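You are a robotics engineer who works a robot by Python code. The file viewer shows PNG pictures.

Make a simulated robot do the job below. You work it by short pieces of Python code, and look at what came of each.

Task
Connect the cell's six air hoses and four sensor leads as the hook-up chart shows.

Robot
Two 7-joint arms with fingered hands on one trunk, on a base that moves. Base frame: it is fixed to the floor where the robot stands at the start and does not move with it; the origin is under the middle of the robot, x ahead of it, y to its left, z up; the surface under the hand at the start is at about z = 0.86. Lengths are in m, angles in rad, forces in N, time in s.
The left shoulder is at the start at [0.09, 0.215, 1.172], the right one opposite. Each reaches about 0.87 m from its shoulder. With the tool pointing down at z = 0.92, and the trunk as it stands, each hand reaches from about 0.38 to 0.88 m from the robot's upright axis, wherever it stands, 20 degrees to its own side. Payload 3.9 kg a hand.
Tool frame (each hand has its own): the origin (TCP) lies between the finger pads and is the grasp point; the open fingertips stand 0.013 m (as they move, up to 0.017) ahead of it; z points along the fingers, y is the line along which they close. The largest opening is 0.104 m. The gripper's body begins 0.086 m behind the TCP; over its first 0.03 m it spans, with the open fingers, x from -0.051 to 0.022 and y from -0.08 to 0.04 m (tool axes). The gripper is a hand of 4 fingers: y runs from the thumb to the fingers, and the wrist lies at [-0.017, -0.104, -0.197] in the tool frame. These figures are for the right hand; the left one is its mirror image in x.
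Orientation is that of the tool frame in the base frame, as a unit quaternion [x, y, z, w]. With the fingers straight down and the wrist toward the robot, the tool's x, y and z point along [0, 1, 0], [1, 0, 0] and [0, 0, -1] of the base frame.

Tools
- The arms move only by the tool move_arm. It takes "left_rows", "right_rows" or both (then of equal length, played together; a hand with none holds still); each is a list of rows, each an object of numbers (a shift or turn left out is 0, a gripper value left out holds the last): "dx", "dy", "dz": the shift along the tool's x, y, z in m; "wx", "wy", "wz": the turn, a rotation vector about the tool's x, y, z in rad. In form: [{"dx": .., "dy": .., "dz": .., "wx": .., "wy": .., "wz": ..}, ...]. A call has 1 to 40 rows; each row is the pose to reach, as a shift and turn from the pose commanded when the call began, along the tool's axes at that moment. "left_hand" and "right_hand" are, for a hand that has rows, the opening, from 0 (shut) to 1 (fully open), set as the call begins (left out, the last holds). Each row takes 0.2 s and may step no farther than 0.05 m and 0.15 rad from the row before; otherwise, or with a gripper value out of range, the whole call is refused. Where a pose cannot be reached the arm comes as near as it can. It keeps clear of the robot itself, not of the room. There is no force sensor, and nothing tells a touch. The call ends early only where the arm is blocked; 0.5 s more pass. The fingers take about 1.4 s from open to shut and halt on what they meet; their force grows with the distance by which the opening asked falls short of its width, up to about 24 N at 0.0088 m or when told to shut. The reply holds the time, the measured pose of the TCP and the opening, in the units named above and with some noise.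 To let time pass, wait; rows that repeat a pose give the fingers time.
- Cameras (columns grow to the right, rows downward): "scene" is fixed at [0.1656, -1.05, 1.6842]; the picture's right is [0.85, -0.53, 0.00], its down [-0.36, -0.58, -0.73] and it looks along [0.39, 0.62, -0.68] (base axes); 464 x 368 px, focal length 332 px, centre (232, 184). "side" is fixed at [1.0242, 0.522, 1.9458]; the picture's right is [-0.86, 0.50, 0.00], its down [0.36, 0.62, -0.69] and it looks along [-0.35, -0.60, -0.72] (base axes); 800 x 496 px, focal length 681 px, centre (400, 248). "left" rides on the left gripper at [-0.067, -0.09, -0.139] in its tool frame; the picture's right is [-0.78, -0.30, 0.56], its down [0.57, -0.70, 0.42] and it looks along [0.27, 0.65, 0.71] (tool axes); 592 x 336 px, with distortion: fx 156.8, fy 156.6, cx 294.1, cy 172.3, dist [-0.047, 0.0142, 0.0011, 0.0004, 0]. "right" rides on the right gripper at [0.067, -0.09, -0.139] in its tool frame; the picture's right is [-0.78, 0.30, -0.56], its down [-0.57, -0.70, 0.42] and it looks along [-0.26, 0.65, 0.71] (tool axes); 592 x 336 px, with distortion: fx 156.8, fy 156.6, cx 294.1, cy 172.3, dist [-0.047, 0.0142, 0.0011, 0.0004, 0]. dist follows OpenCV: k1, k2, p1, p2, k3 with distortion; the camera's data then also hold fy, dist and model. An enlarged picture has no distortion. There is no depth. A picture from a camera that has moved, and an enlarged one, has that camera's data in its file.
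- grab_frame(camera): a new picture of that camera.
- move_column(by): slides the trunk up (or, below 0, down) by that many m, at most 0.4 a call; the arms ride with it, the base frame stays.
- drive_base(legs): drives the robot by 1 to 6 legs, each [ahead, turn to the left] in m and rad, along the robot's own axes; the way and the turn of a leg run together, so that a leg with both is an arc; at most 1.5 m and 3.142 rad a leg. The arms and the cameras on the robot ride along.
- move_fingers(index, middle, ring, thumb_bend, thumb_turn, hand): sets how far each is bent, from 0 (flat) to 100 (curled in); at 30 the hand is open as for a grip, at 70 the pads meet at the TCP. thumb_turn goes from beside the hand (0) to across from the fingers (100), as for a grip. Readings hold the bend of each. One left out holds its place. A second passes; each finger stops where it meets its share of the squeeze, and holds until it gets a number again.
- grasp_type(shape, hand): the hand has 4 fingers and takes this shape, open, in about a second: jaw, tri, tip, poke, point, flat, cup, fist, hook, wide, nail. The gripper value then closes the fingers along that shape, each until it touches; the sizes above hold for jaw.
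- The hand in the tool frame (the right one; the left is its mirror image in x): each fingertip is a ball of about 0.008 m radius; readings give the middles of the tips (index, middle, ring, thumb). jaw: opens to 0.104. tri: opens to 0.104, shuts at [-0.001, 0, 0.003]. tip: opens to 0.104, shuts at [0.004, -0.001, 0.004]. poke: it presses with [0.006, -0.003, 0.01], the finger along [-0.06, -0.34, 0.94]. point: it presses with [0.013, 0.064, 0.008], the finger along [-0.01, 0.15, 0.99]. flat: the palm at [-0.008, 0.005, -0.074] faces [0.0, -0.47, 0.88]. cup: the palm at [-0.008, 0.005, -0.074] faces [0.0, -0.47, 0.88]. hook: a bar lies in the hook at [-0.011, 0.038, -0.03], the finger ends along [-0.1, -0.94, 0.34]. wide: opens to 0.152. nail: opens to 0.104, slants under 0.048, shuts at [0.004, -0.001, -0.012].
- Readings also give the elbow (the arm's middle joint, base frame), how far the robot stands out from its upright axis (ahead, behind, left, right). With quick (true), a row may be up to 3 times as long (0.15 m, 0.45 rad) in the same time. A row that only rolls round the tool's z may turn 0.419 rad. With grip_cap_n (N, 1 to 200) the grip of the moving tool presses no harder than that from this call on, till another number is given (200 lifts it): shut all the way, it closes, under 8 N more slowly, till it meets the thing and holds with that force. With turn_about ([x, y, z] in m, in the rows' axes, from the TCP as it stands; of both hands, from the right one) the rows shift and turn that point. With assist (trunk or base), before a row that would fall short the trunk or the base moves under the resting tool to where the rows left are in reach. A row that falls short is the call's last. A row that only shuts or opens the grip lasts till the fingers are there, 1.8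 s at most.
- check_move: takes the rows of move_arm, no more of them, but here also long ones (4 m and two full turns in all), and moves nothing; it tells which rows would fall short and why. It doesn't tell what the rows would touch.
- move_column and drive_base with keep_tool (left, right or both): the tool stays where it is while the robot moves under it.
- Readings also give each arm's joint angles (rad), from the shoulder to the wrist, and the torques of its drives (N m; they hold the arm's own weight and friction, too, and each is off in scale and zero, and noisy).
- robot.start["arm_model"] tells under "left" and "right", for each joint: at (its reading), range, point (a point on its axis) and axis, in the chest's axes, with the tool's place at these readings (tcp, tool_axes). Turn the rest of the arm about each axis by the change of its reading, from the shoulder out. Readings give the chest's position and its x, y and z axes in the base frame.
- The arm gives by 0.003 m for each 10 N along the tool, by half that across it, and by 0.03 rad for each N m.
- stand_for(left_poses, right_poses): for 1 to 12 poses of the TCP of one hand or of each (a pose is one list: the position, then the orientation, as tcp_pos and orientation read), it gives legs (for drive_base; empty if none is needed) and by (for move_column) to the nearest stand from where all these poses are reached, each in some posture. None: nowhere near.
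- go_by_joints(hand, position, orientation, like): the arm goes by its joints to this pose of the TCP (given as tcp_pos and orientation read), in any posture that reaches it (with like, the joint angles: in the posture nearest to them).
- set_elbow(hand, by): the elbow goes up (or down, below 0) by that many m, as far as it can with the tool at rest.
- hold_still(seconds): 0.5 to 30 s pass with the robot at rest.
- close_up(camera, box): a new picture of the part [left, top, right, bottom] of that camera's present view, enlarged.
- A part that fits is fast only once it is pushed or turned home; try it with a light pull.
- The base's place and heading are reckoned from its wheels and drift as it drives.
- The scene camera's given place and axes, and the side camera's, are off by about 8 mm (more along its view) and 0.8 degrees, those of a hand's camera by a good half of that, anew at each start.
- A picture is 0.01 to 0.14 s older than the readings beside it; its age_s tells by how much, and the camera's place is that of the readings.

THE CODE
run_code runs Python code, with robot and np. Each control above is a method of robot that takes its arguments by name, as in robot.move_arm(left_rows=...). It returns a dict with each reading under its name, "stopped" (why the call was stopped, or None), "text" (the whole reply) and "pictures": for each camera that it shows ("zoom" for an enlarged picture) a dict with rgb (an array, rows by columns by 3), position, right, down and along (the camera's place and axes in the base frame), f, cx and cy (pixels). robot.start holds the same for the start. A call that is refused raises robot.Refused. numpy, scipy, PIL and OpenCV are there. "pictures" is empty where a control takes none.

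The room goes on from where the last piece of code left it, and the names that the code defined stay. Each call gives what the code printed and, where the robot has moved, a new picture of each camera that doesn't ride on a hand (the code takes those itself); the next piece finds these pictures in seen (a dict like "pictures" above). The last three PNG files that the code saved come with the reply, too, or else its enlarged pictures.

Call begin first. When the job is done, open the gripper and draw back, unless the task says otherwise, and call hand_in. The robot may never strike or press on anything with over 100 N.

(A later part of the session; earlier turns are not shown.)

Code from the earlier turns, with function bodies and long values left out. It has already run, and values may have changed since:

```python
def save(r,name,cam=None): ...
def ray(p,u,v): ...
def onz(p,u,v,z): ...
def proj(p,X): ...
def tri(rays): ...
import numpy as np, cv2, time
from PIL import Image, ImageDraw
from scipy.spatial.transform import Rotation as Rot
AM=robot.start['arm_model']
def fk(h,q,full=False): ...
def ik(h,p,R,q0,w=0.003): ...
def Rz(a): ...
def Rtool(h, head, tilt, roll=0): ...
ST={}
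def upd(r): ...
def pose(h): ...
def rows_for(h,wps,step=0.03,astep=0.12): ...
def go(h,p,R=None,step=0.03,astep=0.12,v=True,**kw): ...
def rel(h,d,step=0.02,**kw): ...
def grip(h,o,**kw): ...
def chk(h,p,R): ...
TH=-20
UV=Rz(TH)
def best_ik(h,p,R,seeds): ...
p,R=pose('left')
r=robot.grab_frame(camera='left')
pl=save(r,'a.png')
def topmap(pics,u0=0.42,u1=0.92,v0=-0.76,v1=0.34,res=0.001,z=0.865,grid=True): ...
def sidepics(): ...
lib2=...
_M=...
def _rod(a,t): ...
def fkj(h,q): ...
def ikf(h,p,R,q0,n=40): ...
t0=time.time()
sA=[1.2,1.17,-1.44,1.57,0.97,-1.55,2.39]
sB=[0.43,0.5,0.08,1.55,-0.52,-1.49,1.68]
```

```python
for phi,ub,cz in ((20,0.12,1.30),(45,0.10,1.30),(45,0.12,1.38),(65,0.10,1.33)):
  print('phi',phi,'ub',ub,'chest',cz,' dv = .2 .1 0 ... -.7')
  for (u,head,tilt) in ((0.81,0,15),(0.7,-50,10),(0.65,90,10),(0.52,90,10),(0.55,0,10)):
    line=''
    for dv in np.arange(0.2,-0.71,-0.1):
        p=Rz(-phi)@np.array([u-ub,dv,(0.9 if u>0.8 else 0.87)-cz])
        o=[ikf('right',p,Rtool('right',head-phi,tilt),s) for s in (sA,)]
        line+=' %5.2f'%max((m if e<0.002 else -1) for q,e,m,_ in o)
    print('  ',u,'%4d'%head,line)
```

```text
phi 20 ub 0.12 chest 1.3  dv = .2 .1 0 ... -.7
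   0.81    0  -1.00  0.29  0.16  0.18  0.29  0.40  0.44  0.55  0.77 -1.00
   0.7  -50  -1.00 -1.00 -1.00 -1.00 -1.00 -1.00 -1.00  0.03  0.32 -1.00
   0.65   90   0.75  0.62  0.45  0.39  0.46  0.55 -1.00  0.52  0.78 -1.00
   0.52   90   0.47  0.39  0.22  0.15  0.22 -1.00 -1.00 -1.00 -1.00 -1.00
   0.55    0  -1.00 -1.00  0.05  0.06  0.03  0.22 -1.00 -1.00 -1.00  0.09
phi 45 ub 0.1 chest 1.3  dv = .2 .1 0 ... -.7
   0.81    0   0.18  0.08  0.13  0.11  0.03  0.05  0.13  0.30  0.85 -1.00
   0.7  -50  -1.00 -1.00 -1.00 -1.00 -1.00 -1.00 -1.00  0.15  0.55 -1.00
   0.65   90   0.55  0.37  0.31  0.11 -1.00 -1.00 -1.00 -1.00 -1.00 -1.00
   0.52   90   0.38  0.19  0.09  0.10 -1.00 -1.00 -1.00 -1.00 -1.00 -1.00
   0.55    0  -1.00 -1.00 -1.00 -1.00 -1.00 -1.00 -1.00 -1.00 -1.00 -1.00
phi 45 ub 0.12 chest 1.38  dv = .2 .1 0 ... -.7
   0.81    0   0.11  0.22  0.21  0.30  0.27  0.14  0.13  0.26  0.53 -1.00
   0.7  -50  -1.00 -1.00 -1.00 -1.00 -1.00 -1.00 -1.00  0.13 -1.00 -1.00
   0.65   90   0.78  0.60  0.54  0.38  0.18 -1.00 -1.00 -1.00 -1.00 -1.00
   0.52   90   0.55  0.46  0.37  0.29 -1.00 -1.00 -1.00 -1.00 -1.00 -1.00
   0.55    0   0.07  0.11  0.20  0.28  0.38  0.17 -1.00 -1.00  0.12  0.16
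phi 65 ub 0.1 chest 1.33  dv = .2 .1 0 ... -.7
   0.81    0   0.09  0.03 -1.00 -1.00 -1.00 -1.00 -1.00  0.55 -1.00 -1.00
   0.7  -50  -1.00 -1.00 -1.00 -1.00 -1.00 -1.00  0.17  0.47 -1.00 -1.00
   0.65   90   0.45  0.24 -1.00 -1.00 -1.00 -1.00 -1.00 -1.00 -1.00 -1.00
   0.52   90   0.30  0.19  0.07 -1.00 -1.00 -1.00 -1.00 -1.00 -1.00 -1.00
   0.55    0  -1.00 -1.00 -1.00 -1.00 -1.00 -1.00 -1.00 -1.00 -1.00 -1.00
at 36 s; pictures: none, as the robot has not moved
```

```python
sC=[1.5,0.9,-1.5,1.3,-2.0,1.6,-0.75]
for phi,ub,cz in ((0,0.15,1.25),(20,0.12,1.2),(20,0.12,1.30),(35,0.12,1.30),(35,0.14,1.38)):
  print('phi',phi,'ub',ub,'chest',cz,' dv = .2 .1 0 ... -.7')
  for (u,head,tilt) in ((0.81,0,15),(0.7,-50,10),(0.65,90,10),(0.52,90,10),(0.55,0,10)):
    line=''
    for dv in np.arange(0.2,-0.71,-0.1):
        p=Rz(-phi)@np.array([u-ub,dv,(0.9 if u>0.8 else 0.87)-cz])
        o=[ikf('right',p,Rtool('right',head-phi,tilt),s) for s in (sC,)]
        line+=' %5.2f'%max((m if e<0.002 else -1) for q,e,m,_ in o)
        if abs(dv+0.2)<0.01: qq=o[0][0];el=o[0][3][3]
    print('  ',u,'%4d'%head,line,np.round(qq,1),np.round(el,2))
```

```text
phi 0 ub 0.15 chest 1.25  dv = .2 .1 0 ... -.7
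   0.81    0  -1.00 -1.00  0.32  0.52  0.59  0.67  0.79  0.85  0.62 -1.00 [ 1.5  0.6 -1.8  1.1 -1.9  1.4 -0.6] [ 0.37 -0.29  0.01]
   0.7  -50  -1.00 -1.00 -1.00  0.27  0.33  0.37  0.41  0.47  0.49 -1.00 [ 1.4  0.6 -1.9  1.  -1.4  1.7 -0. ] [ 0.37 -0.28 -0.01]
   0.65   90   0.49  0.56  0.41  0.35  0.45  0.65 -1.00 -1.00 -1.00 -1.00 [ 1.   1.4 -1.5  2.  -2.4  0.6 -1.8] [ 0.23 -0.48  0.01]
   0.52   90   0.40  0.52  0.29  0.08  0.10  0.18  0.52  0.32 -1.00  0.18 [ 0.6  1.6 -1.2  2.4 -2.7  0.8 -1.6] [ 0.14 -0.51  0.01]
   0.55    0  -1.00  0.31  0.46  0.47  0.45  0.41  0.42  0.55  0.65  0.79 [ 1.5  0.9 -2.   2.  -2.   1.6 -0. ] [ 0.34 -0.36  0.03]
phi 20 ub 0.12 chest 1.2  dv = .2 .1 0 ... -.7
   0.81    0  -1.00  0.35  0.41  0.46  0.52  0.62  0.78  0.90  0.82 -1.00 [ 1.4  1.2 -1.7  1.4 -2.   1.5 -0.6] [ 0.28 -0.43  0.05]
   0.7  -50  -1.00  0.10  0.26  0.31  0.33  0.35  0.41  0.50  0.61 -1.00 [ 1.4  1.2 -1.8  1.3 -1.4  1.7  0.1] [ 0.29 -0.43  0.04]
   0.65   90   0.67  0.53  0.38  0.29  0.34  0.45  0.28  0.36 -1.00 -1.00 [ 1.   2.  -1.5  2.2 -2.3  0.5 -1.7] [ 0.09 -0.5   0.09]
   0.52   90   0.63  0.30  0.03 -1.00 -1.00  0.09  0.19  0.29  0.47  0.52 [ 1.4  2.3 -2.1  2.5 -2.7  0.5 -1.6] [-0.02 -0.48  0.1 ]
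   0.55    0   0.33  0.41  0.42  0.39  0.24  0.18  0.27  0.32  0.33  0.45 [ 1.3  1.5 -1.8  2.3 -2.   1.6 -0. ] [ 0.21 -0.48  0.06]
phi 20 ub 0.12 chest 1.3  dv = .2 .1 0 ... -.7
   0.81    0  -1.00 -1.00  0.52  0.58  0.66  0.77  0.82  0.94  0.56 -1.00 [ 1.2  1.1 -1.7  1.2 -2.   1.3 -0.5] [ 0.3  -0.41 -0.01]
   0.7  -50  -1.00 -1.00  0.30  0.38  0.43  0.48  0.55  0.65  0.40 -1.00 [ 1.2  1.  -1.7  1.1 -1.5  1.6  0. ] [ 0.3  -0.41 -0.03]
   0.65   90   0.55  0.36  0.20  0.15  0.18  0.26  0.47  0.30  0.42 -1.00 [ 0.4  1.7 -1.1  2.  -2.7  0.5 -1.5] [ 0.12 -0.51  0.02]
   0.52   90   0.55  0.34  0.06 -1.00 -1.00 -1.00  0.48  0.60  0.67  0.08 [-0.2  1.8 -0.7  2.4 -2.9  0.7 -1.1] [ 0.08 -0.51  0.04]
   0.55    0   0.34  0.43  0.46  0.46  0.47  0.41  0.47  0.53  0.64  0.75 [ 1.1  1.3 -1.8  2.  -2.2  1.5  0.1] [ 0.25 -0.46 -0.  ]
phi 35 ub 0.12 chest 1.3  dv = .2 .1 0 ... -.7
   0.81    0  -1.00  0.47  0.52  0.59  0.71  0.84  0.83  0.83  0.63 -1.00 [ 1.   1.5 -1.6  1.4 -2.   1.3 -0.4] [ 0.21 -0.48  0.02]
   0.7  -50  -1.00  0.30  0.39  0.45  0.51  0.61  0.73  0.85  0.51 -1.00 [ 0.9  1.4 -1.6  1.3 -1.5  1.5  0.1] [ 0.21 -0.48 -0.01]
   0.65   90   0.43  0.24  0.09 -1.00 -1.00 -1.00  0.60  0.53 -1.00 -1.00 [ 0.4  1.9 -1.3  2.2 -2.9  0.5 -0.8] [ 0.09 -0.5   0.08]
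   0.52   90   0.47  0.25 -1.00 -1.00 -1.00 -1.00  0.42  0.54 -1.00 -1.00 [ 0.   2.  -1.3  2.5 -2.9  0.9 -0.5] [ 0.08 -0.5   0.09]
   0.55    0   0.40  0.45  0.46  0.45  0.33  0.32  0.44  0.45  0.53  0.12 [ 0.8  1.6 -1.7  2.2 -2.2  1.4  0.1] [ 0.16 -0.5   0.02]
phi 35 ub 0.14 chest 1.38  dv = .2 .1 0 ... -.7
   0.81    0  -1.00  0.56  0.61  0.69  0.80  0.79  0.87  0.89  0.40 -1.00 [ 0.9  1.3 -1.7  1.3 -2.1  1.2 -0.3] [ 0.23 -0.47 -0.03]
   0.7  -50  -1.00  0.32  0.46  0.54  0.62  0.73  0.85  0.77  0.05 -1.00 [ 0.8  1.2 -1.6  1.2 -1.6  1.4  0.1] [ 0.22 -0.47 -0.06]
   0.65   90   0.35  0.12 -1.00 -1.00 -1.00 -1.00 -1.00 -1.00 -1.00 -1.00 [-0.7  1.3 -0.1  1.9 -2.9  0.5 -1.5] [-0.02 -0.5  -0.05]
   0.52   90   0.41  0.21  0.00 -1.00 -1.00 -1.00 -1.00 -1.00 -1.00 -1.00 [ 0.   1.7 -1.4  2.4 -2.9  1.  -0.6] [ 0.08 -0.51  0.01]
   0.55    0   0.43  0.49  0.52  0.56  0.53  0.41  0.34  0.30  0.34  0.48 [ 0.8  1.4 -1.8  2.  -2.3  1.4  0.3] [ 0.2  -0.49 -0.04]
at 36 s; pictures: none, as the robot has not moved
```

```python
r=robot.close_up(camera='side',box=[345,225,475,315]); save(r,'a.png')
r=robot.close_up(camera='side',box=[335,115,445,200]); save(r,'b.png')
r=robot.close_up(camera='side',box=[410,335,520,410]); save(r,'c.png')
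```

```text
at 39 s; pictures: a.png, b.png, c.png
```

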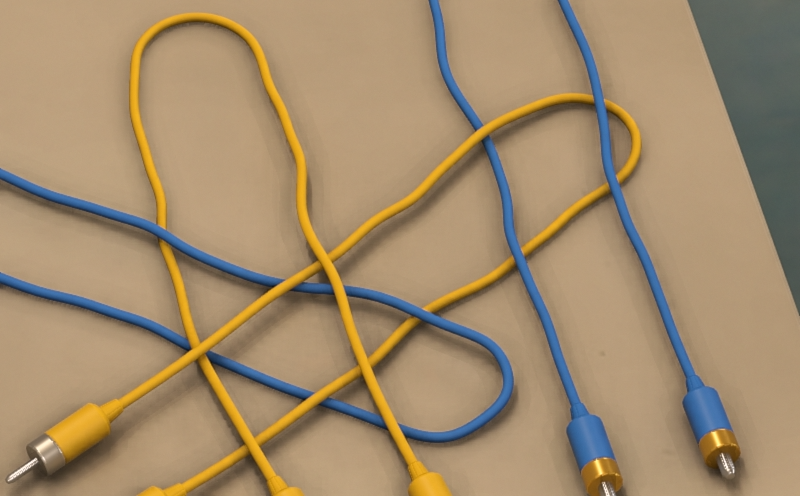

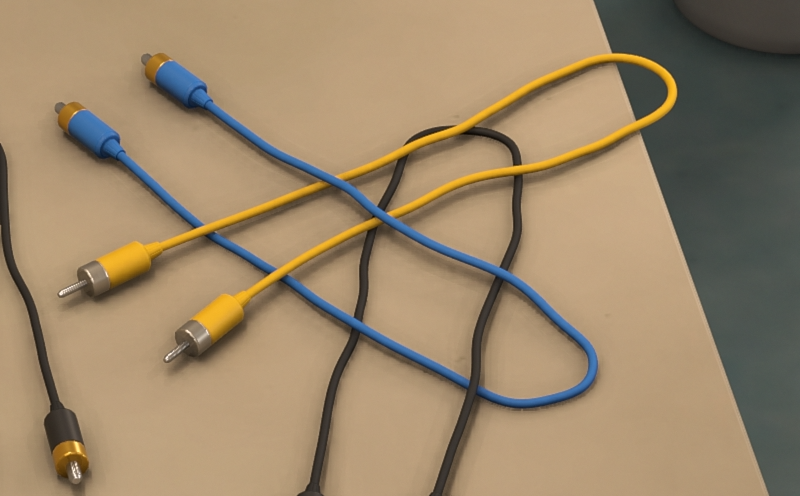

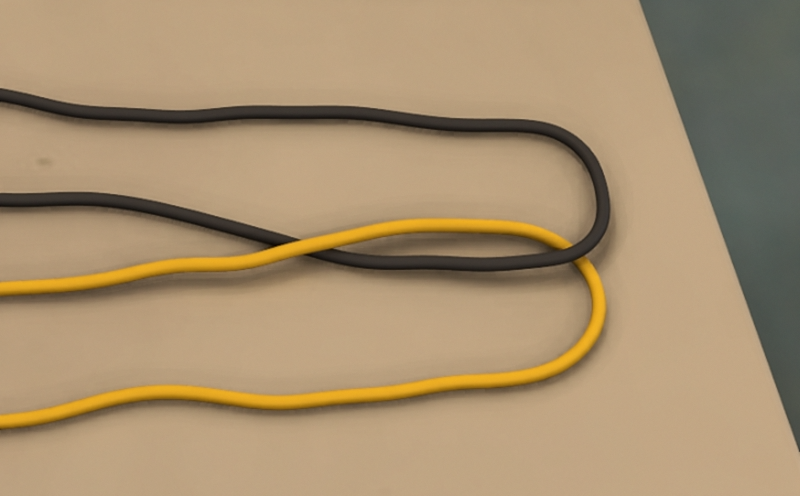

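```python
r=upd(robot.move_column(by=0.12))
r=upd(robot.drive_base(legs=[[0,np.radians(29.1)],[0.1985,0],[0,np.radians(-19.1)]]))
print(r['text'])
def T(u,v,z): return UV@np.array([u,v,z])
def toT(X): return UV.T@np.array(X)
def RT(head,tilt,roll=0,h='right'): return Rtool(h,head+TH,tilt,roll)
def chestR(): return np.array(ST['chest axes']).T
def plan_q(h,p,R,seed):
    C=chestR();return ikf(h,C.T@(p-np.array(ST['chest position'])),C.T@R,seed)
q,e,m,_=plan_q('right',T(0.62,-0.15,1.15),RT(30,10),sC);print(q,e,m)
```

```text
clock: 48.0
left_tcp_pos: [0.6221, 0.4296, 1.371]
left_orientation: [-0.176, 0.984, -0.001, -0.001]
left_gripper_width: 0.1035
left_shape: jaw
left_bend: [30.0, 30.0, 30.0, 30.0, 98.0]
left_fingertips: [[-0.012, 0.0588, 0.0024], [0.012, 0.0599, 0.0037], [0.0346, 0.06, -0.0003], [0.0004, -0.0602, 0.0014]]
left_joint angles: [2.646, 1.016, -2.354, 1.342, -1.164, 2.009, -1.121]
left_joint torques: [13.61, -0.29, 5.29, -5.85, 0.17, 0.29, 0.33]
left_elbow: [0.3227, 0.4472, 1.5391]
right_tcp_pos: [0.6315, -0.3033, 1.3066]
right_orientation: [0.641, 0.768, 0.0, 0.0]
right_gripper_width: 0.096
right_shape: tri
right_bend: [33.0, 30.0, 95.0, 34.0, 98.0]
right_fingertips: [[0.0122, 0.0555, 0.0041], [-0.0108, 0.0596, 0.0032], [-0.0302, -0.0072, -0.054], [-0.0003, -0.0595, 0.0009]]
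right_joint angles: [0.094, 1.23, 0.922, 2.136, 1.478, -2.011, 0.33]
right_joint torques: [4.82, 13.06, 2.79, 0.39, -0.25, 0.6, 0.08]
right_elbow: [0.3647, -0.3807, 1.1957]
trunk travel left (down, up): [-0.72, 0.22]
robot x, y, heading: [0.1719, 0.0975, 0.181]
stands out: [0.604, 0.243, 0.398, 0.571]
chest position: [0.1734, 0.0951, 1.2667]
chest axes: [[0.984, 0.1783, -0.0004], [-0.1783, 0.984, 0.0003], [0.0004, -0.0002, 1.0]]
[ 1.4759  2.5656 -1.4492  2.4574 -1.8155  1.3967 -1.5144] 0.10104602760057495 0.0
at 48 s; pictures: scene, side
```

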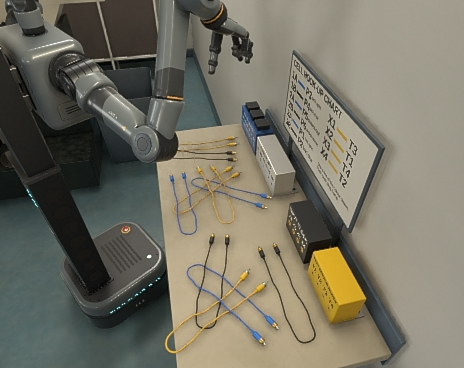

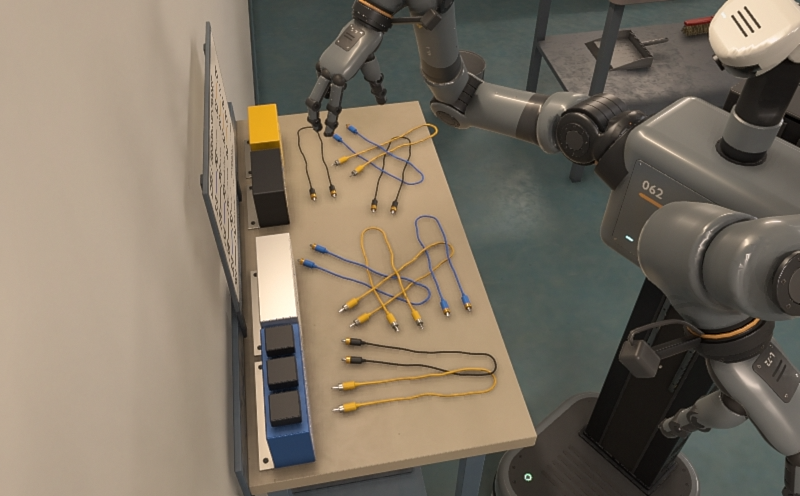

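```python
def simpath(h,q0,q1):
    C=chestR();c=np.array(ST['chest position'])
    for s in np.linspace(0,1,9):
        e,B,J,pts=fkj(h,np.array(q0)*(1-s)+np.array(q1)*s);print('%.2f'%s,'tcp',toT(C@e+c),'wrist',toT(C@pts[5]+c),'elb',toT(C@pts[3]+c))
p,R=pose('right')
go('right',T(0.50,-0.48,1.20),Rz(-25)@R)
q1,e,m,_=plan_q('right',T(0.50,-0.55,1.12),RT(0,20),sC);print(q1,e,m)
simpath('right',ST['right_joint angles'],q1)
```

```text
right at [ 0.3044 -0.6213  1.2013] err 0.0020 0.002 q [-0.87  0.8   1.77  1.64  1.47 -1.83 -0.5 ]
[ 0.6743  2.5656 -2.1937  1.731  -0.4714  0.1997 -2.6395] 0.16266230212301816 0.0
0.00 tcp [ 0.4989 -0.4801  1.2011] wrist [ 0.3961 -0.5067  1.3974] elb [ 0.23   -0.2837  1.1802]
0.12 tcp [ 0.6811 -0.4336  1.1493] wrist [ 0.5957 -0.4201  1.3551] elb [ 0.3172 -0.2899  1.1825]
0.25 tcp [ 0.8266 -0.3522  1.1404] wrist [ 0.7213 -0.2829  1.3246] elb [ 0.3904 -0.2802  1.2047]
0.38 tcp [ 0.9274 -0.2566  1.1574] wrist [ 0.7742 -0.1605  1.2882] elb [ 0.4417 -0.2637  1.243 ]
0.50 tcp [ 0.9766 -0.1757  1.1653] wrist [ 0.7815 -0.1012  1.2438] elb [ 0.4674 -0.2481  1.2925]
0.62 tcp [ 0.9746 -0.1565  1.1401] wrist [ 0.7648 -0.1226  1.2081] elb [ 0.466  -0.2375  1.347 ]
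0.75 tcp [ 0.9164 -0.2314  1.0938] wrist [ 0.7205 -0.2098  1.1986] elb [ 0.4372 -0.2324  1.3987]
0.88 tcp [ 0.7756 -0.3688  1.0508] wrist [ 0.6264 -0.3228  1.2102] elb [ 0.3828 -0.2303  1.4385]
1.00 tcp [ 0.5378 -0.4673  1.0072] wrist [ 0.4712 -0.4078  1.2118] elb [ 0.309  -0.2266  1.4567]
at 54 s; pictures: scene, side
```

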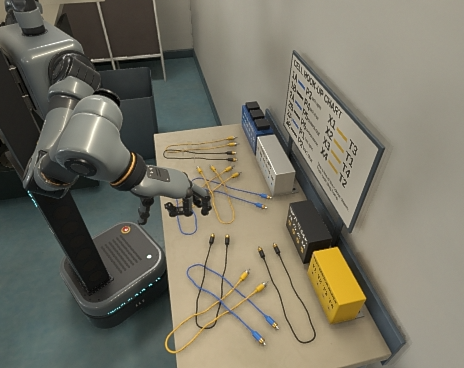

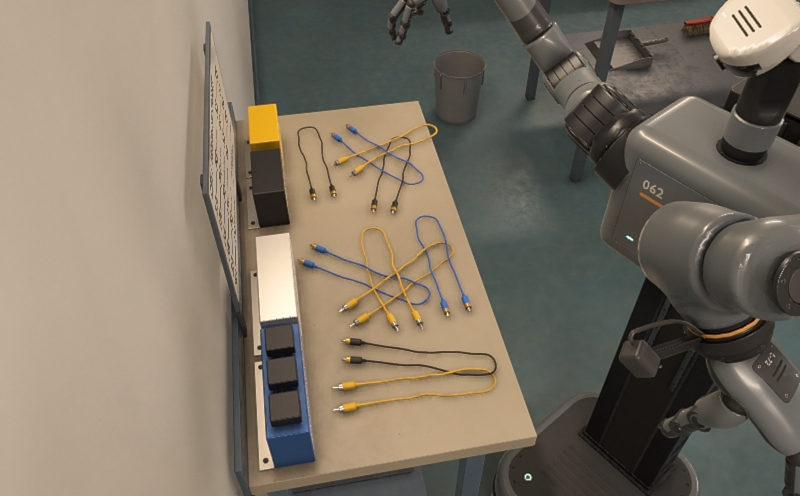

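```python
r=upd(robot.move_column(by=0.2))
for (u,v,z,hd,tl) in ((0.5,-0.4,1.2,0,0),(0.5,-0.3,1.2,0,0),(0.55,-0.35,1.2,0,10),(0.45,-0.4,1.2,-30,0),(0.45,-0.45,1.22,-40,0)):
    q1,e,m,_=plan_q('right',T(u,v,z),RT(hd,tl),sC);print(u,v,z,q1,e,m)
```

```text
0.5 -0.4 1.2 [ 0.1193  2.5656 -1.6041  2.0051 -1.5852  0.3922 -1.1705] 0.01663958544782451 0.0
0.5 -0.3 1.2 [ 0.3486  2.5656 -1.505   2.3107 -1.8181  0.7249 -0.8855] 0.06759788592930809 0.0
0.55 -0.35 1.2 [ 0.2914  2.5656 -1.5217  2.1283 -1.8962  0.5338 -0.7609] 0.024600099092270414 0.0
0.45 -0.4 1.2 [ 0.1618  2.5656 -1.6743  1.9841 -1.321   0.6504 -1.021 ] 0.00939661486579854 0.0
0.45 -0.45 1.22 [ 0.2127  2.5336 -1.7675  1.7806 -1.1028  0.7568 -1.1792] 2.781388780602823e-15 0.032001197019077665
at 59 s; pictures: scene, side
```

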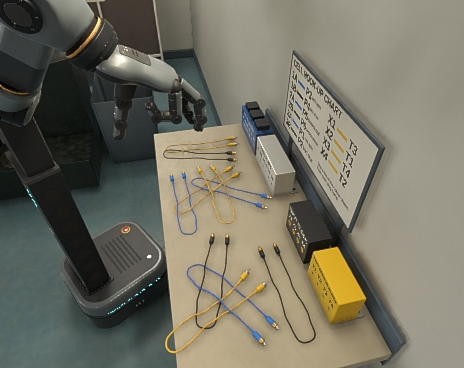

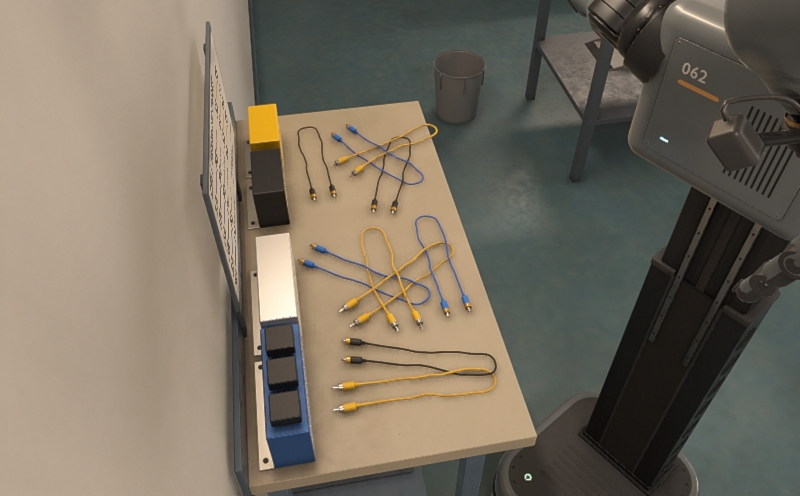

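```python
go('right',T(0.56,-0.15,1.22),RT(70,0))
q1,e,m,_=plan_q('right',T(0.58,-0.08,1.17),RT(10,5),sC);print(q1,e,m)
simpath('right',ST['right_joint angles'],q1)
```

```text
right at [ 0.4082 -0.4464  1.2903] err 0.1496 0.167 q [-0.27  0.24  1.42  2.51  0.78 -2.   -0.12]
[ 0.9758  2.0362 -1.4753  2.4109 -2.0339  1.5145 -0.4356] 1.7832822334594722e-15 0.10240548737855049
0.00 tcp [ 0.536  -0.2787  1.2896] wrist [ 0.4301 -0.277   1.4861] elb [ 0.2832 -0.1293  1.2031]
0.12 tcp [ 0.6955 -0.2387  1.4213] wrist [ 0.5089 -0.1956  1.5358] elb [ 0.3632 -0.1499  1.2211]
0.25 tcp [ 0.759  -0.1194  1.5987] wrist [ 0.5383 -0.0909  1.5819] elb [ 0.4328 -0.1619  1.258 ]
0.38 tcp [0.7031 0.0646 1.729 ] wrist [0.5284 0.0136 1.5997] elb [ 0.486  -0.1695  1.309 ]
0.50 tcp [0.575  0.2533 1.7193] wrist [0.5035 0.0958 1.5783] elb [ 0.5193 -0.177   1.3684]
0.62 tcp [0.4745 0.3603 1.5573] wrist [0.4882 0.1399 1.525 ] elb [ 0.5312 -0.1873  1.4305]
0.75 tcp [0.4709 0.3236 1.3377] wrist [0.494  0.1383 1.46  ] elb [ 0.5214 -0.2018  1.4895]
0.88 tcp [0.5369 0.151  1.1891] wrist [0.5141 0.0933 1.4035] elb [ 0.4907 -0.2201  1.5392]
1.00 tcp [ 0.58 -0.08  1.17] wrist [0.5285 0.017  1.3643] elb [ 0.4415 -0.2401  1.5738]
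at 63 s; pictures: scene, side
```

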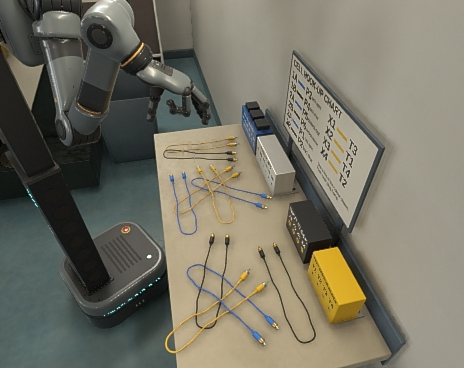

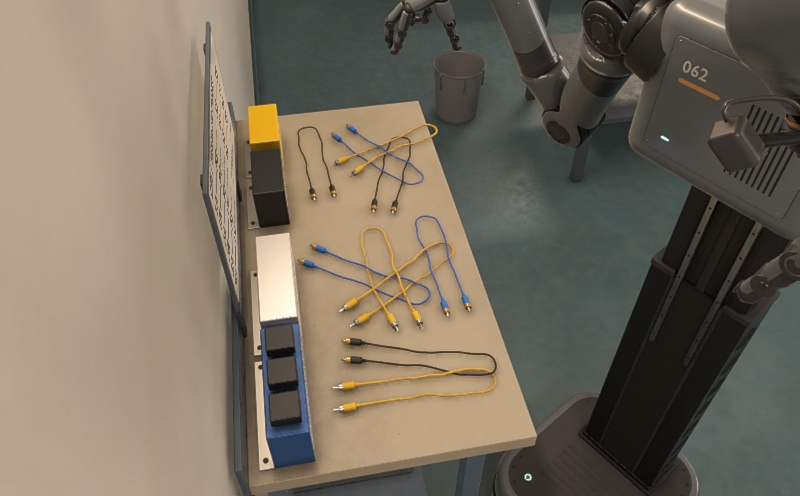

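```python
def gbj(h,p,R,like):
    try:
        r=upd(robot.go_by_joints(hand=h,position=[float(x) for x in p],orientation=[float(x) for x in Rot.from_matrix(R).as_quat()],like=[float(x) for x in like]))
        print(toT(pose(h)[0]),ST[h+'_joint angles']);return r
    except robot.Refused as e: print('refused',e)
r=gbj('right',T(0.58,-0.08,1.17),RT(10,5),q1)
```

```text
[ 0.5802 -0.0796  1.1699] [0.792, 2.037, -1.288, 2.412, -2.012, 1.499, -0.426]
at 73 s; pictures: scene, side
```

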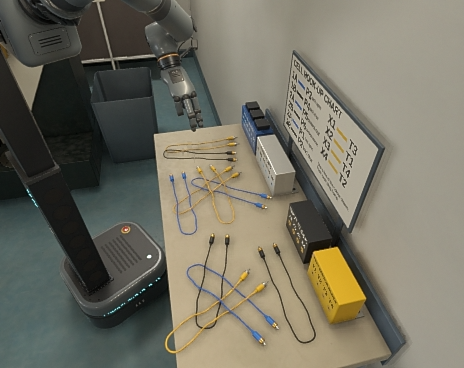

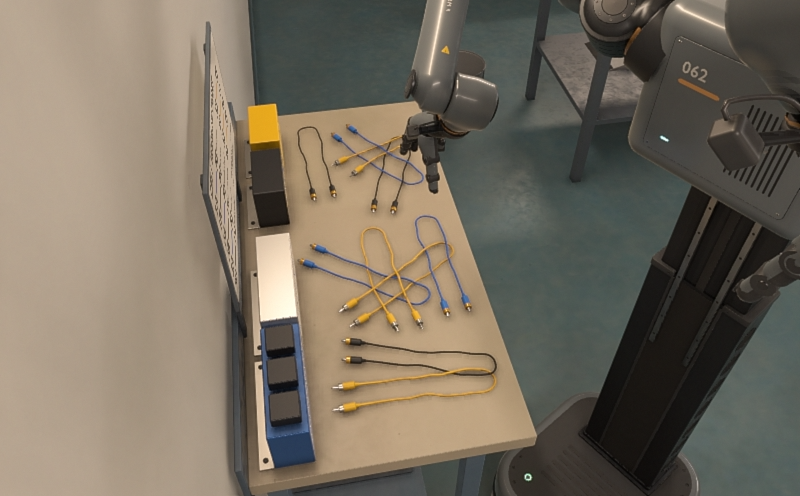

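```python
lib3=r'''
TH=-20;UV=Rz(TH)
def T(u,v,z): return UV@np.array([u,v,z],float)
def toT(X): return UV.T@np.array(X)
def RT(head,tilt,roll=0,h='right'): return Rtool(h,head+TH,tilt,roll)
def frame(cam): return robot.grab_frame(camera=cam)['pictures'][cam]
def zoom(cam,X,mag=6,p=None):
    if p is None: p=frame(cam)
    H,W=p['rgb'].shape[:2];c=proj(p,X)[0];w=W/mag/2;h=H/mag/2
    cx=np.clip(c[0],w,W-w);cy=np.clip(c[1],h,H-h)
    z=robot.close_up(camera=cam,box=[int(round(cx-w)),int(round(cy-h)),int(round(cx+w)),int(round(cy+h))])['pictures']['zoom']
    z['cam']=cam
    return z
def mosaic(ims,name,cols=2,scale=1):
    ims=[np.array(i['rgb'] if isinstance(i,dict) else i) for i in ims]
    if scale!=1: ims=[cv2.resize(i,None,fx=scale,fy=scale,interpolation=cv2.INTER_CUBIC if scale>1 else cv2.INTER_AREA) for i in ims]
    H=max(i.shape[0] for i in ims);W=max(i.shape[1] for i in ims);rows=-(-len(ims)//cols)
    M=np.zeros((H*rows,W*min(cols,len(ims)),3),np.uint8)
    for k,i in enumerate(ims): M[k//cols*H:k//cols*H+i.shape[0],k%cols*W:k%cols*W+i.shape[1]]=i
    Image.fromarray(M).save(name)
'''
open('lib3.py','w').write(lib3);exec(lib3)
upd(robot.move_column(by=-0.14))
go('right',T(0.72,0.12,0.99),RT(60,20))
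f=frame('right');z1=zoom('right',T(0.83,0.2,0.9),4,f);z2=zoom('right',T(0.83,0.1,0.9),4,f);z3=zoom('right',T(0.83,-0.08,0.9),6,f)
mosaic([f,z1,z2,z3],'a.png')
print({a:b for a,b in z1.items() if a!='rgb'})
```

```text
right at [ 0.7187 -0.1358  0.9856] err 0.0051 0.007 q [ 0.88  1.55 -1.27  2.12 -2.52  1.18 -0.83]
{'position': array([ 0.6722, -0.057 ,  1.1415]), 'right': array([-0.5176, -0.8152,  0.2598]), 'down': array([-0.7517,  0.2883, -0.5932]), 'along': array([ 0.4086, -0.5024, -0.762 ]), 'f': 603.0, 'cx': 571.5, 'cy': 169.1, 'age_s': 0.026, 'cam': 'right'}
at 80 s; pictures: scene, side, a.png
```

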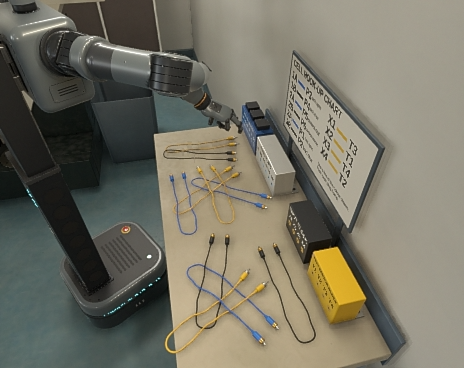

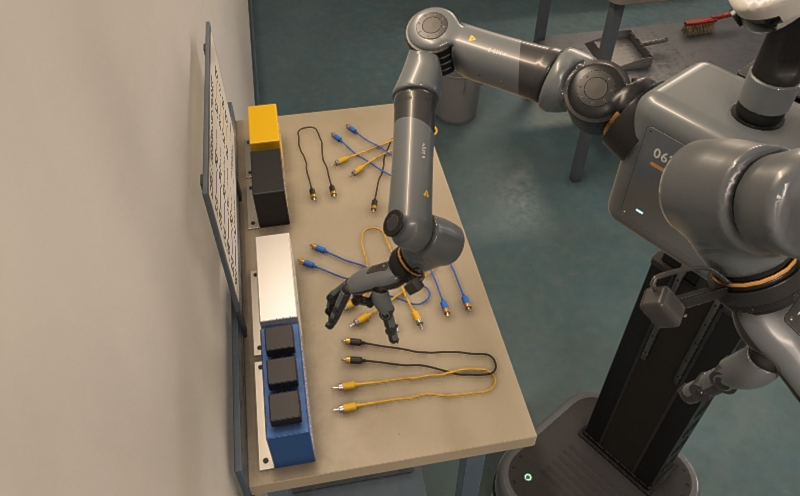

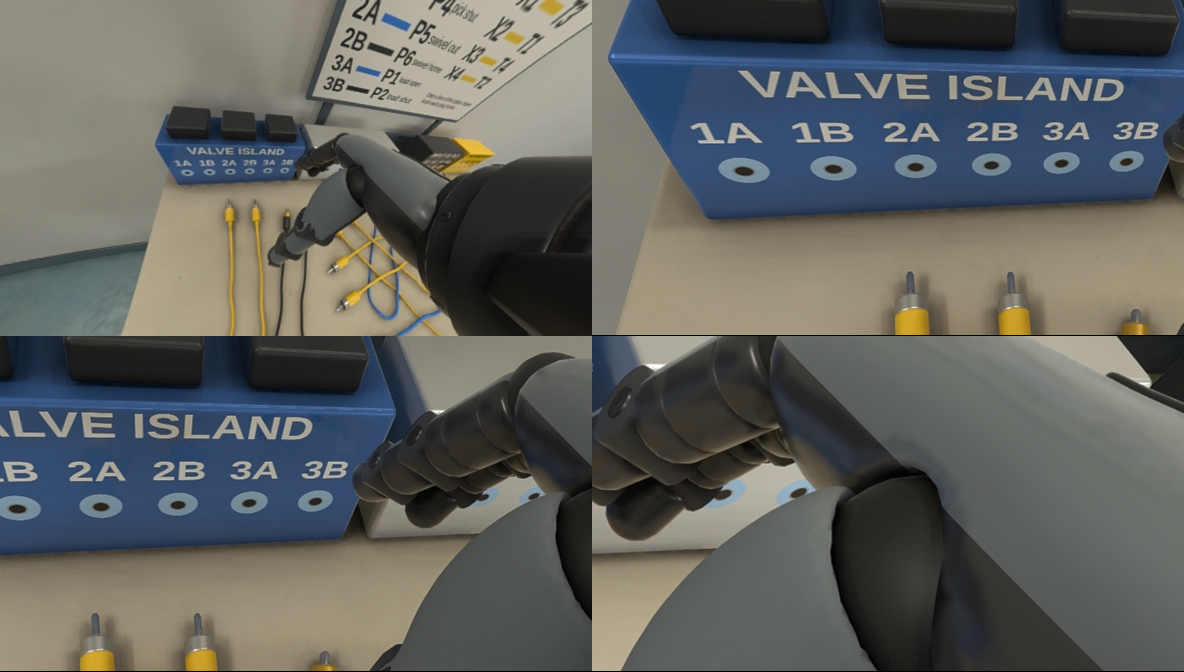

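```python
upd(robot.hold_still(seconds=0.5));print(toT(pose('right')[0]))
def onu(p,x,y,u):
    o,d=ray(p,x,y);o=toT(o);d=toT(d);return o+d*(u-o[0])/d[0]
for x,y in ((744,171),(834,169),(916,167),(992,165),(1062,163),(1127,162)): print(onu(z1,x-592,y,0.83))
go('right',T(0.72,-0.15,0.99),RT(60,20))
f=frame('right');z1=zoom('right',T(0.83,-0.08,0.9),3,f)
go('right',T(0.70,-0.42,0.99),RT(60,10))
f2=frame('right');z2=zoom('right',T(0.83,-0.38,0.9),3,f2)
mosaic([f,z1,f2,z2],'a.png')
```

```text
[0.7216 0.118  0.9855]
[0.83   0.2593 0.8994]
[0.83   0.2252 0.9   ]
[0.83   0.1915 0.9008]
[0.83   0.1578 0.9017]
[0.83   0.1245 0.9027]
[0.83   0.0911 0.9029]
right at [ 0.6228 -0.3861  0.9918] err 0.0033 0.008 q [ 0.61  2.17 -1.44  2.07 -2.67  0.37 -0.78]
right at [ 0.5154 -0.6332  0.9916] err 0.0022 0.007 q [ 0.24  2.08 -1.52  1.35 -2.5  -0.26 -1.01]
at 88 s; pictures: scene, side, a.png
```

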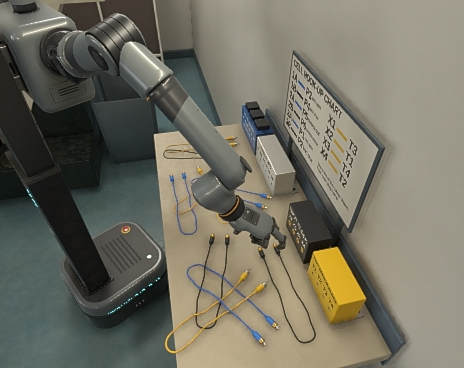

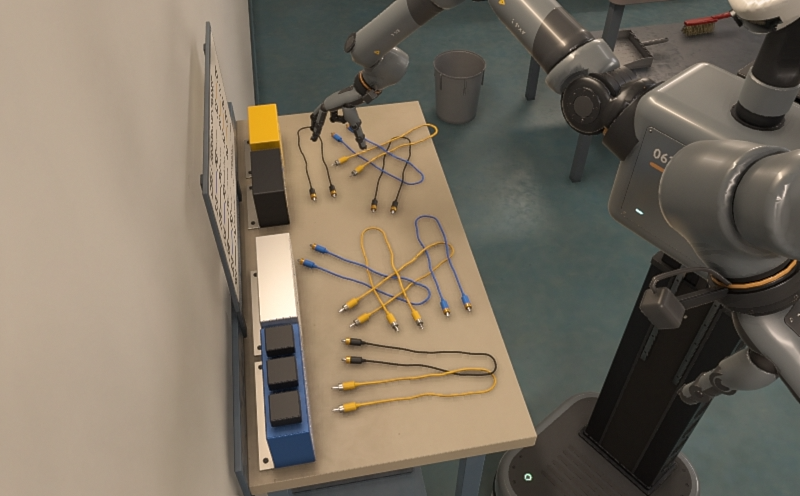

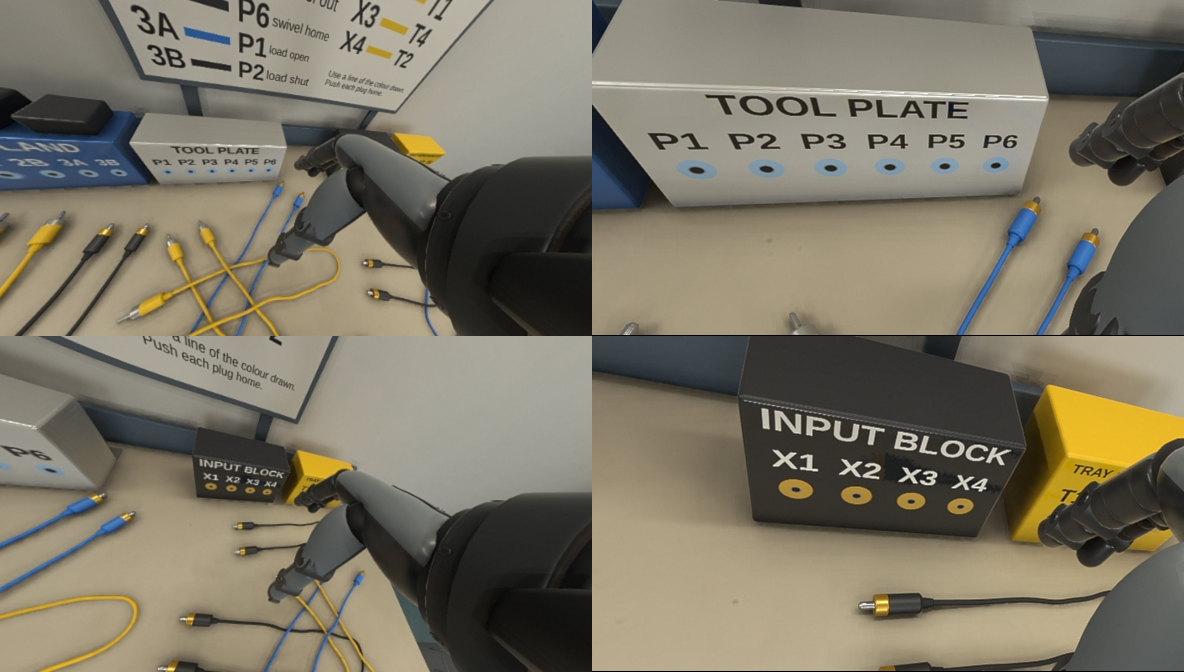

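```python
for x,y in ((697,170),(767,169),(831,168),(890,167),(945,166),(996,165)): print(onu(z1,x-592,y,0.83))
for x,y in ((796,489),(857,495),(911,501),(960,506)): print(onu(z2,x-592,y-336,0.83))
lib4=r'''
CMD={}
def cmd(h):
    if h not in CMD: CMD[h]=pose(h)
    return CMD[h]
def rows_for(h,wps,step=0.03,astep=0.12,ret=False):
    p0,R0=cmd(h);rows=[];ps=[];pp,RR=p0,R0
    for p,R in wps:
        p=np.array(p,float)
        if R is None:R=RR
        rv=Rot.from_matrix(RR.T@R).as_rotvec()
        n=int(max(1,np.ceil(np.linalg.norm(p-pp)/step-1e-6),np.ceil(np.linalg.norm(rv)/astep)))
        for i in range(1,n+1):
            pi=pp+(p-pp)*i/n;Ri=RR@Rot.from_rotvec(rv*i/n).as_matrix()
            d=R0.T@(pi-p0);w=Rot.from_matrix(R0.T@Ri).as_rotvec()
            rows.append(dict(dx=float(d[0]),dy=float(d[1]),dz=float(d[2]),wx=float(w[0]),wy=float(w[1]),wz=float(w[2])));ps.append((pi,Ri))
        pp,RR=p,R
    return (rows,ps) if ret else rows
class Short(Exception): pass
def perr(h):
    a,B=pose(h);p,R=cmd(h);return toT(a-p),toT(Rot.from_matrix(B@R.T).as_rotvec())
def path(h,wps,step=0.03,astep=0.12,v=False,tol=0.004,**kw):
    _,ps=rows_for(h,wps,step,astep,True)
    for k in range(0,len(ps),40):
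        part=ps[k:k+40];rows=rows_for(h,part,1,1)
        r=upd(robot.move_arm(**{h+'_rows':rows},**kw));CMD[h]=part[-1]
        e,ea=perr(h)
        head=r['text'].split('clock:')[0].strip()
        if head: print('TEXT:',head)
        if r['stopped'] or np.linalg.norm(e)>tol or np.linalg.norm(ea)>0.05:
            CMD[h]=pose(h);print(h,'SHORT',e,ea,'at',toT(pose(h)[0]),ST[h+'_joint angles']);raise Short()
    if v: print(h,'at',toT(pose(h)[0]),'err',e,ea,'q',np.round(ST[h+'_joint angles'],2))
    return r
def go(h,p,R=None,v=True,**kw): return path(h,[(p,R)],v=v,**kw)
def rel(h,d,v=False,**kw): return go(h,cmd(h)[0]+UV@np.array(d,float),None,v=v,**kw)
def gbj(h,p,R,like=None):
    if like is None: like=ST[h+'_joint angles']
    r=upd(robot.go_by_joints(hand=h,position=[float(x) for x in p],orientation=[float(x) for x in Rot.from_matrix(R).as_quat()],like=[float(x) for x in like]))
    CMD[h]=(np.array(p),R);print(h,'gbj',toT(pose(h)[0]),perr(h),ST[h+'_joint angles']);return r
def chestR(): return np.array(ST['chest axes']).T
def plan_q(h,p,R,seed=None):
    if seed is None: seed=ST[h+'_joint angles']
    C=chestR();return ikf(h,C.T@(p-np.array(ST['chest position'])),C.T@R,seed)
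'''
open('lib4.py','w').write(lib4);exec(lib4)
go('right',T(0.70,-0.15,1.0),RT(50,15),tol=0.01)
gbj('right',T(0.70,-0.12,1.0),RT(50,15))
for (u,v,z,hd,tl) in ((0.70,-0.1,1.0,50,15),(0.70,0.0,1.0,30,25),(0.72,0.1,0.97,10,35),(0.72,0.1,0.95,10,35),(0.72,0.0,0.95,0,20)):
    go('right',T(u,v,z),RT(hd,tl));f=frame('right');p,R=cmd('right')
    print('   cam in tool',R.T@(f['position']-p),R.T@f['along'],R.T@f['right'])
```

```text
[0.83   0.0241 0.9004]
[ 0.83   -0.0097  0.901 ]
[ 0.83   -0.0433  0.9016]
[ 0.83   -0.0767  0.9024]
[ 0.83   -0.1101  0.9032]
[ 0.83   -0.1434  0.904 ]
[ 0.83   -0.324   0.9043]
[ 0.83   -0.3571  0.9054]
[ 0.83   -0.3896  0.9058]
[ 0.83   -0.422   0.9067]
right at [ 0.7014 -0.1494  0.9978] err [ 0.0014  0.0006 -0.0022] [-0.0038  0.0004 -0.006 ] q [ 0.77  2.19 -1.54  2.14 -2.47  0.64 -0.9 ]
right gbj [ 0.7008 -0.1193  1.0004] (array([0.0008, 0.0007, 0.0004]), array([-0.0065,  0.0009, -0.0062])) [0.792, 2.155, -1.496, 2.185, -2.456, 0.73, -0.89]
right at [ 0.7003 -0.0999  1.0009] err [0.0003 0.0001 0.0009] [ 0.0009 -0.0042  0.0008] q [ 0.8   2.13 -1.48  2.21 -2.45  0.78 -0.88]
   cam in tool [ 0.0672 -0.0893 -0.1415] [-0.2636  0.6497  0.713 ] [-0.7762  0.2959 -0.5567]
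right at [0.6988 0.0012 1.0007] err [-0.0012  0.0012  0.0007] [ 0.0005  0.0017 -0.0041] q [ 0.88  1.78 -1.37  2.27 -2.48  1.33 -0.36]
   cam in tool [ 0.0672 -0.09   -0.1419] [-0.2678  0.6457  0.715 ] [-0.7779  0.293  -0.5559]
right at [0.7184 0.0996 0.9704] err [-0.0016 -0.0004  0.0004] [-0.0007 -0.0011 -0.0021] q [ 0.9   1.22 -1.31  1.95 -2.52  1.78  0.02]
   cam in tool [ 0.0654 -0.0885 -0.1417] [-0.2643  0.6481  0.7142] [-0.777   0.2957 -0.5558]
right at [0.7186 0.0981 0.9504] err [-0.0014 -0.0019  0.0004] [ 0.0005 -0.0008  0.0004] q [ 0.88  1.18 -1.33  1.91 -2.55  1.76  0.03]
   cam in tool [ 0.0662 -0.0902 -0.1414] [-0.264   0.6494  0.7132] [-0.7765  0.2955 -0.5566]
right at [ 0.7201 -0.0003  0.9488] err [ 0.0001 -0.0003 -0.0012] [ 0.0003 -0.0019  0.0021] q [ 0.82  1.42 -1.27  1.86 -2.25  1.63 -0.16]
   cam in tool [ 0.0664 -0.09   -0.14  ] [-0.2613  0.6497  0.7139] [-0.7774  0.2966 -0.5546]
at 100 s; pictures: scene, side
```

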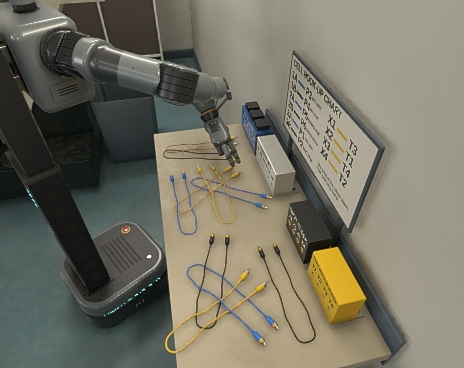

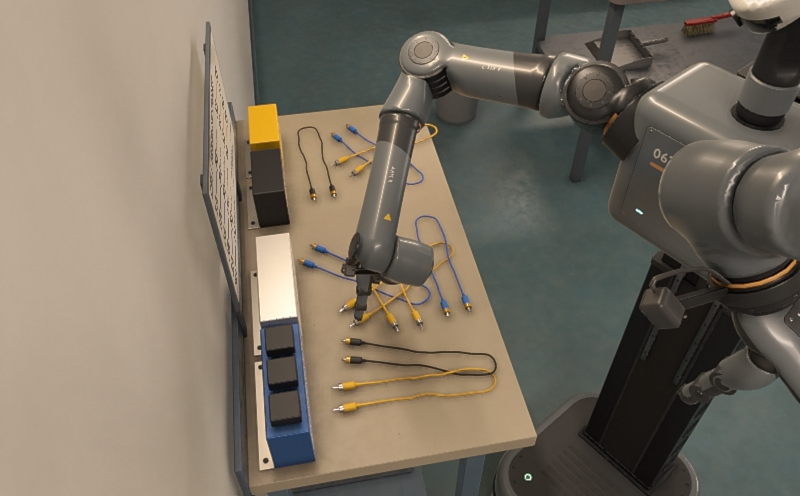

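```python
lib5=r'''
from scipy import ndimage as ndi
def warp_face(p,c,half=0.016,res=0.0002):
    g=np.arange(-half,half+res/2,res);A,B=np.meshgrid(g,g)
    X=np.stack([np.full(A.size,c[0]),c[1]-A.ravel(),c[2]-B.ravel()],1)@UV.T
    uv=proj(p,X).astype(np.float32).reshape(A.shape+(2,))
    H,W=p['rgb'].shape[:2];ok=uv[...,0].min()>0 and uv[...,0].max()<W and uv[...,1].min()>0 and uv[...,1].max()<H
    return cv2.remap(p['rgb'],uv[...,0]-0.5,uv[...,1]-0.5,cv2.INTER_LINEAR),g,ok
def find_port(p,name,c=None,half=0.02):
    c=PORT[name] if c is None else c
    res=0.0002;im,g,ok=warp_face(p,c,half,res)
    if not ok: return None
    gr=im.astype(np.float32).max(2) if name[0]!='T' else im.astype(np.float32).mean(2)
    rh=0.0032 if name[0] not in 'XT' else 0.002
    t=np.arange(-0.0072,0.00721,res);r=np.hypot(*np.meshgrid(t,t))
    tm=cv2.GaussianBlur((r>rh).astype(np.float32),(0,0),2)
    m=cv2.matchTemplate(gr,tm,cv2.TM_CCOEFF_NORMED,mask=(r<0.007).astype(np.float32));m[~np.isfinite(m)]=0
    j,i=np.unravel_index(m.argmax(),m.shape);sc=float(m.max());x=i+(len(t)-1)/2;y=j+(len(t)-1)/2
    I,J=np.meshgrid(np.arange(gr.shape[1]),np.arange(gr.shape[0]))
    for k in range(3):
        rr=np.hypot(I-x,J-y)*res;ring=gr[(rr>rh+0.0022)&(rr<0.0075)];hi=np.median(ring);lo=np.percentile(gr[rr<rh*0.6],40)
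        w=np.clip((hi-gr)/(hi-lo+1e-6),0.25,0.75)-0.25;w[rr>rh+0.0022]=0
        if w.sum()<1e-3: return None
        x=(w*I).sum()/w.sum();y=(w*J).sum()/w.sum()
    X=np.array([c[0],c[1]-(g[0]+x*res),c[2]-(g[0]+y*res)])
    return dict(name=name,X=X,uv=proj(p,UV@X)[0],score=sc,im=im,rad=np.sqrt(w.sum()*2/np.pi)*res,ringsd=float(ring.std()/(hi-lo+1e-6)))
def nopix(p): return {k:v for k,v in p.items() if k!='rgb'}
'''
open('lib5.py','w').write(lib5);exec(lib5)
PORT={}
for i,n in enumerate(['1A','1B','2A','2B','3A','3B']): PORT[n]=np.array([0.83,0.259-0.0337*i,0.902])
for i in range(6): PORT['P%d'%(i+1)]=np.array([0.83,0.024-0.0336*i,0.902])
for i in range(4): PORT['X%d'%(i+1)]=np.array([0.83,-0.324-0.033*i,0.905])
OBS=[];VIEWS=[]
def observe(cam,names,show=None,mag=5):
    f=frame(cam);todo=[];H,W=f['rgb'].shape[:2]
    for n in names:
        X=UV@PORT[n];d=X-f['position'];c=proj(f,X)[0]
        if d@f['along']>0.3*np.linalg.norm(d) and 20<c[0]<W-20 and 15<c[1]<H-15 and toT(d)[0]>0.22*np.linalg.norm(d) and np.linalg.norm(d)<0.45: todo.append(n)
    out=[]
    while todo:
        n0=todo[min(1,len(todo)-1)];z=zoom(cam,UV@PORT[n0],mag,f);done=[n0]
        for n in todo:
            o=find_port(z,n)
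            if o is not None:
                done.append(n)
                if o['score']>0.8 and o['ringsd']<0.12: o['pic']=nopix(z);o['view']=len(VIEWS);out.append(o)
        todo=[n for n in todo if n not in done]
    VIEWS.append((nopix(f),cmd(cam),pose(cam)))
    print(len(VIEWS)-1,' '.join('%s(%.2f,%.1f)'%(o['name'],o['score'],o['rad']*1e3) for o in out))
    return out
t0=time.time()
air=list(PORT)[:12]
for (u,v,z,hd,tl,ro) in ((0.72,0.0,0.95,0,30,0),(0.74,0.1,0.93,10,35,0),(0.70,0.12,0.95,40,30,0),(0.72,0.08,0.95,70,20,0)):
    go('right',T(u,v,z),RT(hd,tl,ro),v=False);OBS+=observe('right',air)
print(time.time()-t0)
mosaic([o['im'] for o in OBS],'a.png',cols=10,scale=0.5)
```

```text
0 3B(0.95,3.6) P1(0.96,3.5) P2(0.96,3.5) P3(0.97,3.5) P4(0.97,3.5) P5(0.97,3.5) P6(0.97,3.5) 3A(0.95,3.6)
1 1B(0.96,3.5) 2A(0.96,3.5) 2B(0.97,3.5) 3A(0.97,3.5) 3B(0.97,3.5) P1(0.97,3.5) P2(0.98,3.4) P3(0.98,3.4) P4(0.98,3.4) P5(0.98,3.2) P6(0.98,3.3)
2 1A(0.97,3.5) 1B(0.97,3.5) 2A(0.97,3.4) 2B(0.98,3.4) 3A(0.98,3.4) 3B(0.98,3.4) P1(0.98,3.4) P2(0.98,3.4) P3(0.98,3.4) P4(0.99,3.3) P5(0.99,3.2) P6(0.98,3.3)
3 1A(0.98,3.4) 1B(0.98,3.4) 2A(0.98,3.4) 2B(0.98,3.4) 3A(0.98,3.4) 3B(0.98,3.4)
26.34634232521057
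at 111 s; pictures: scene, side, a.png
```

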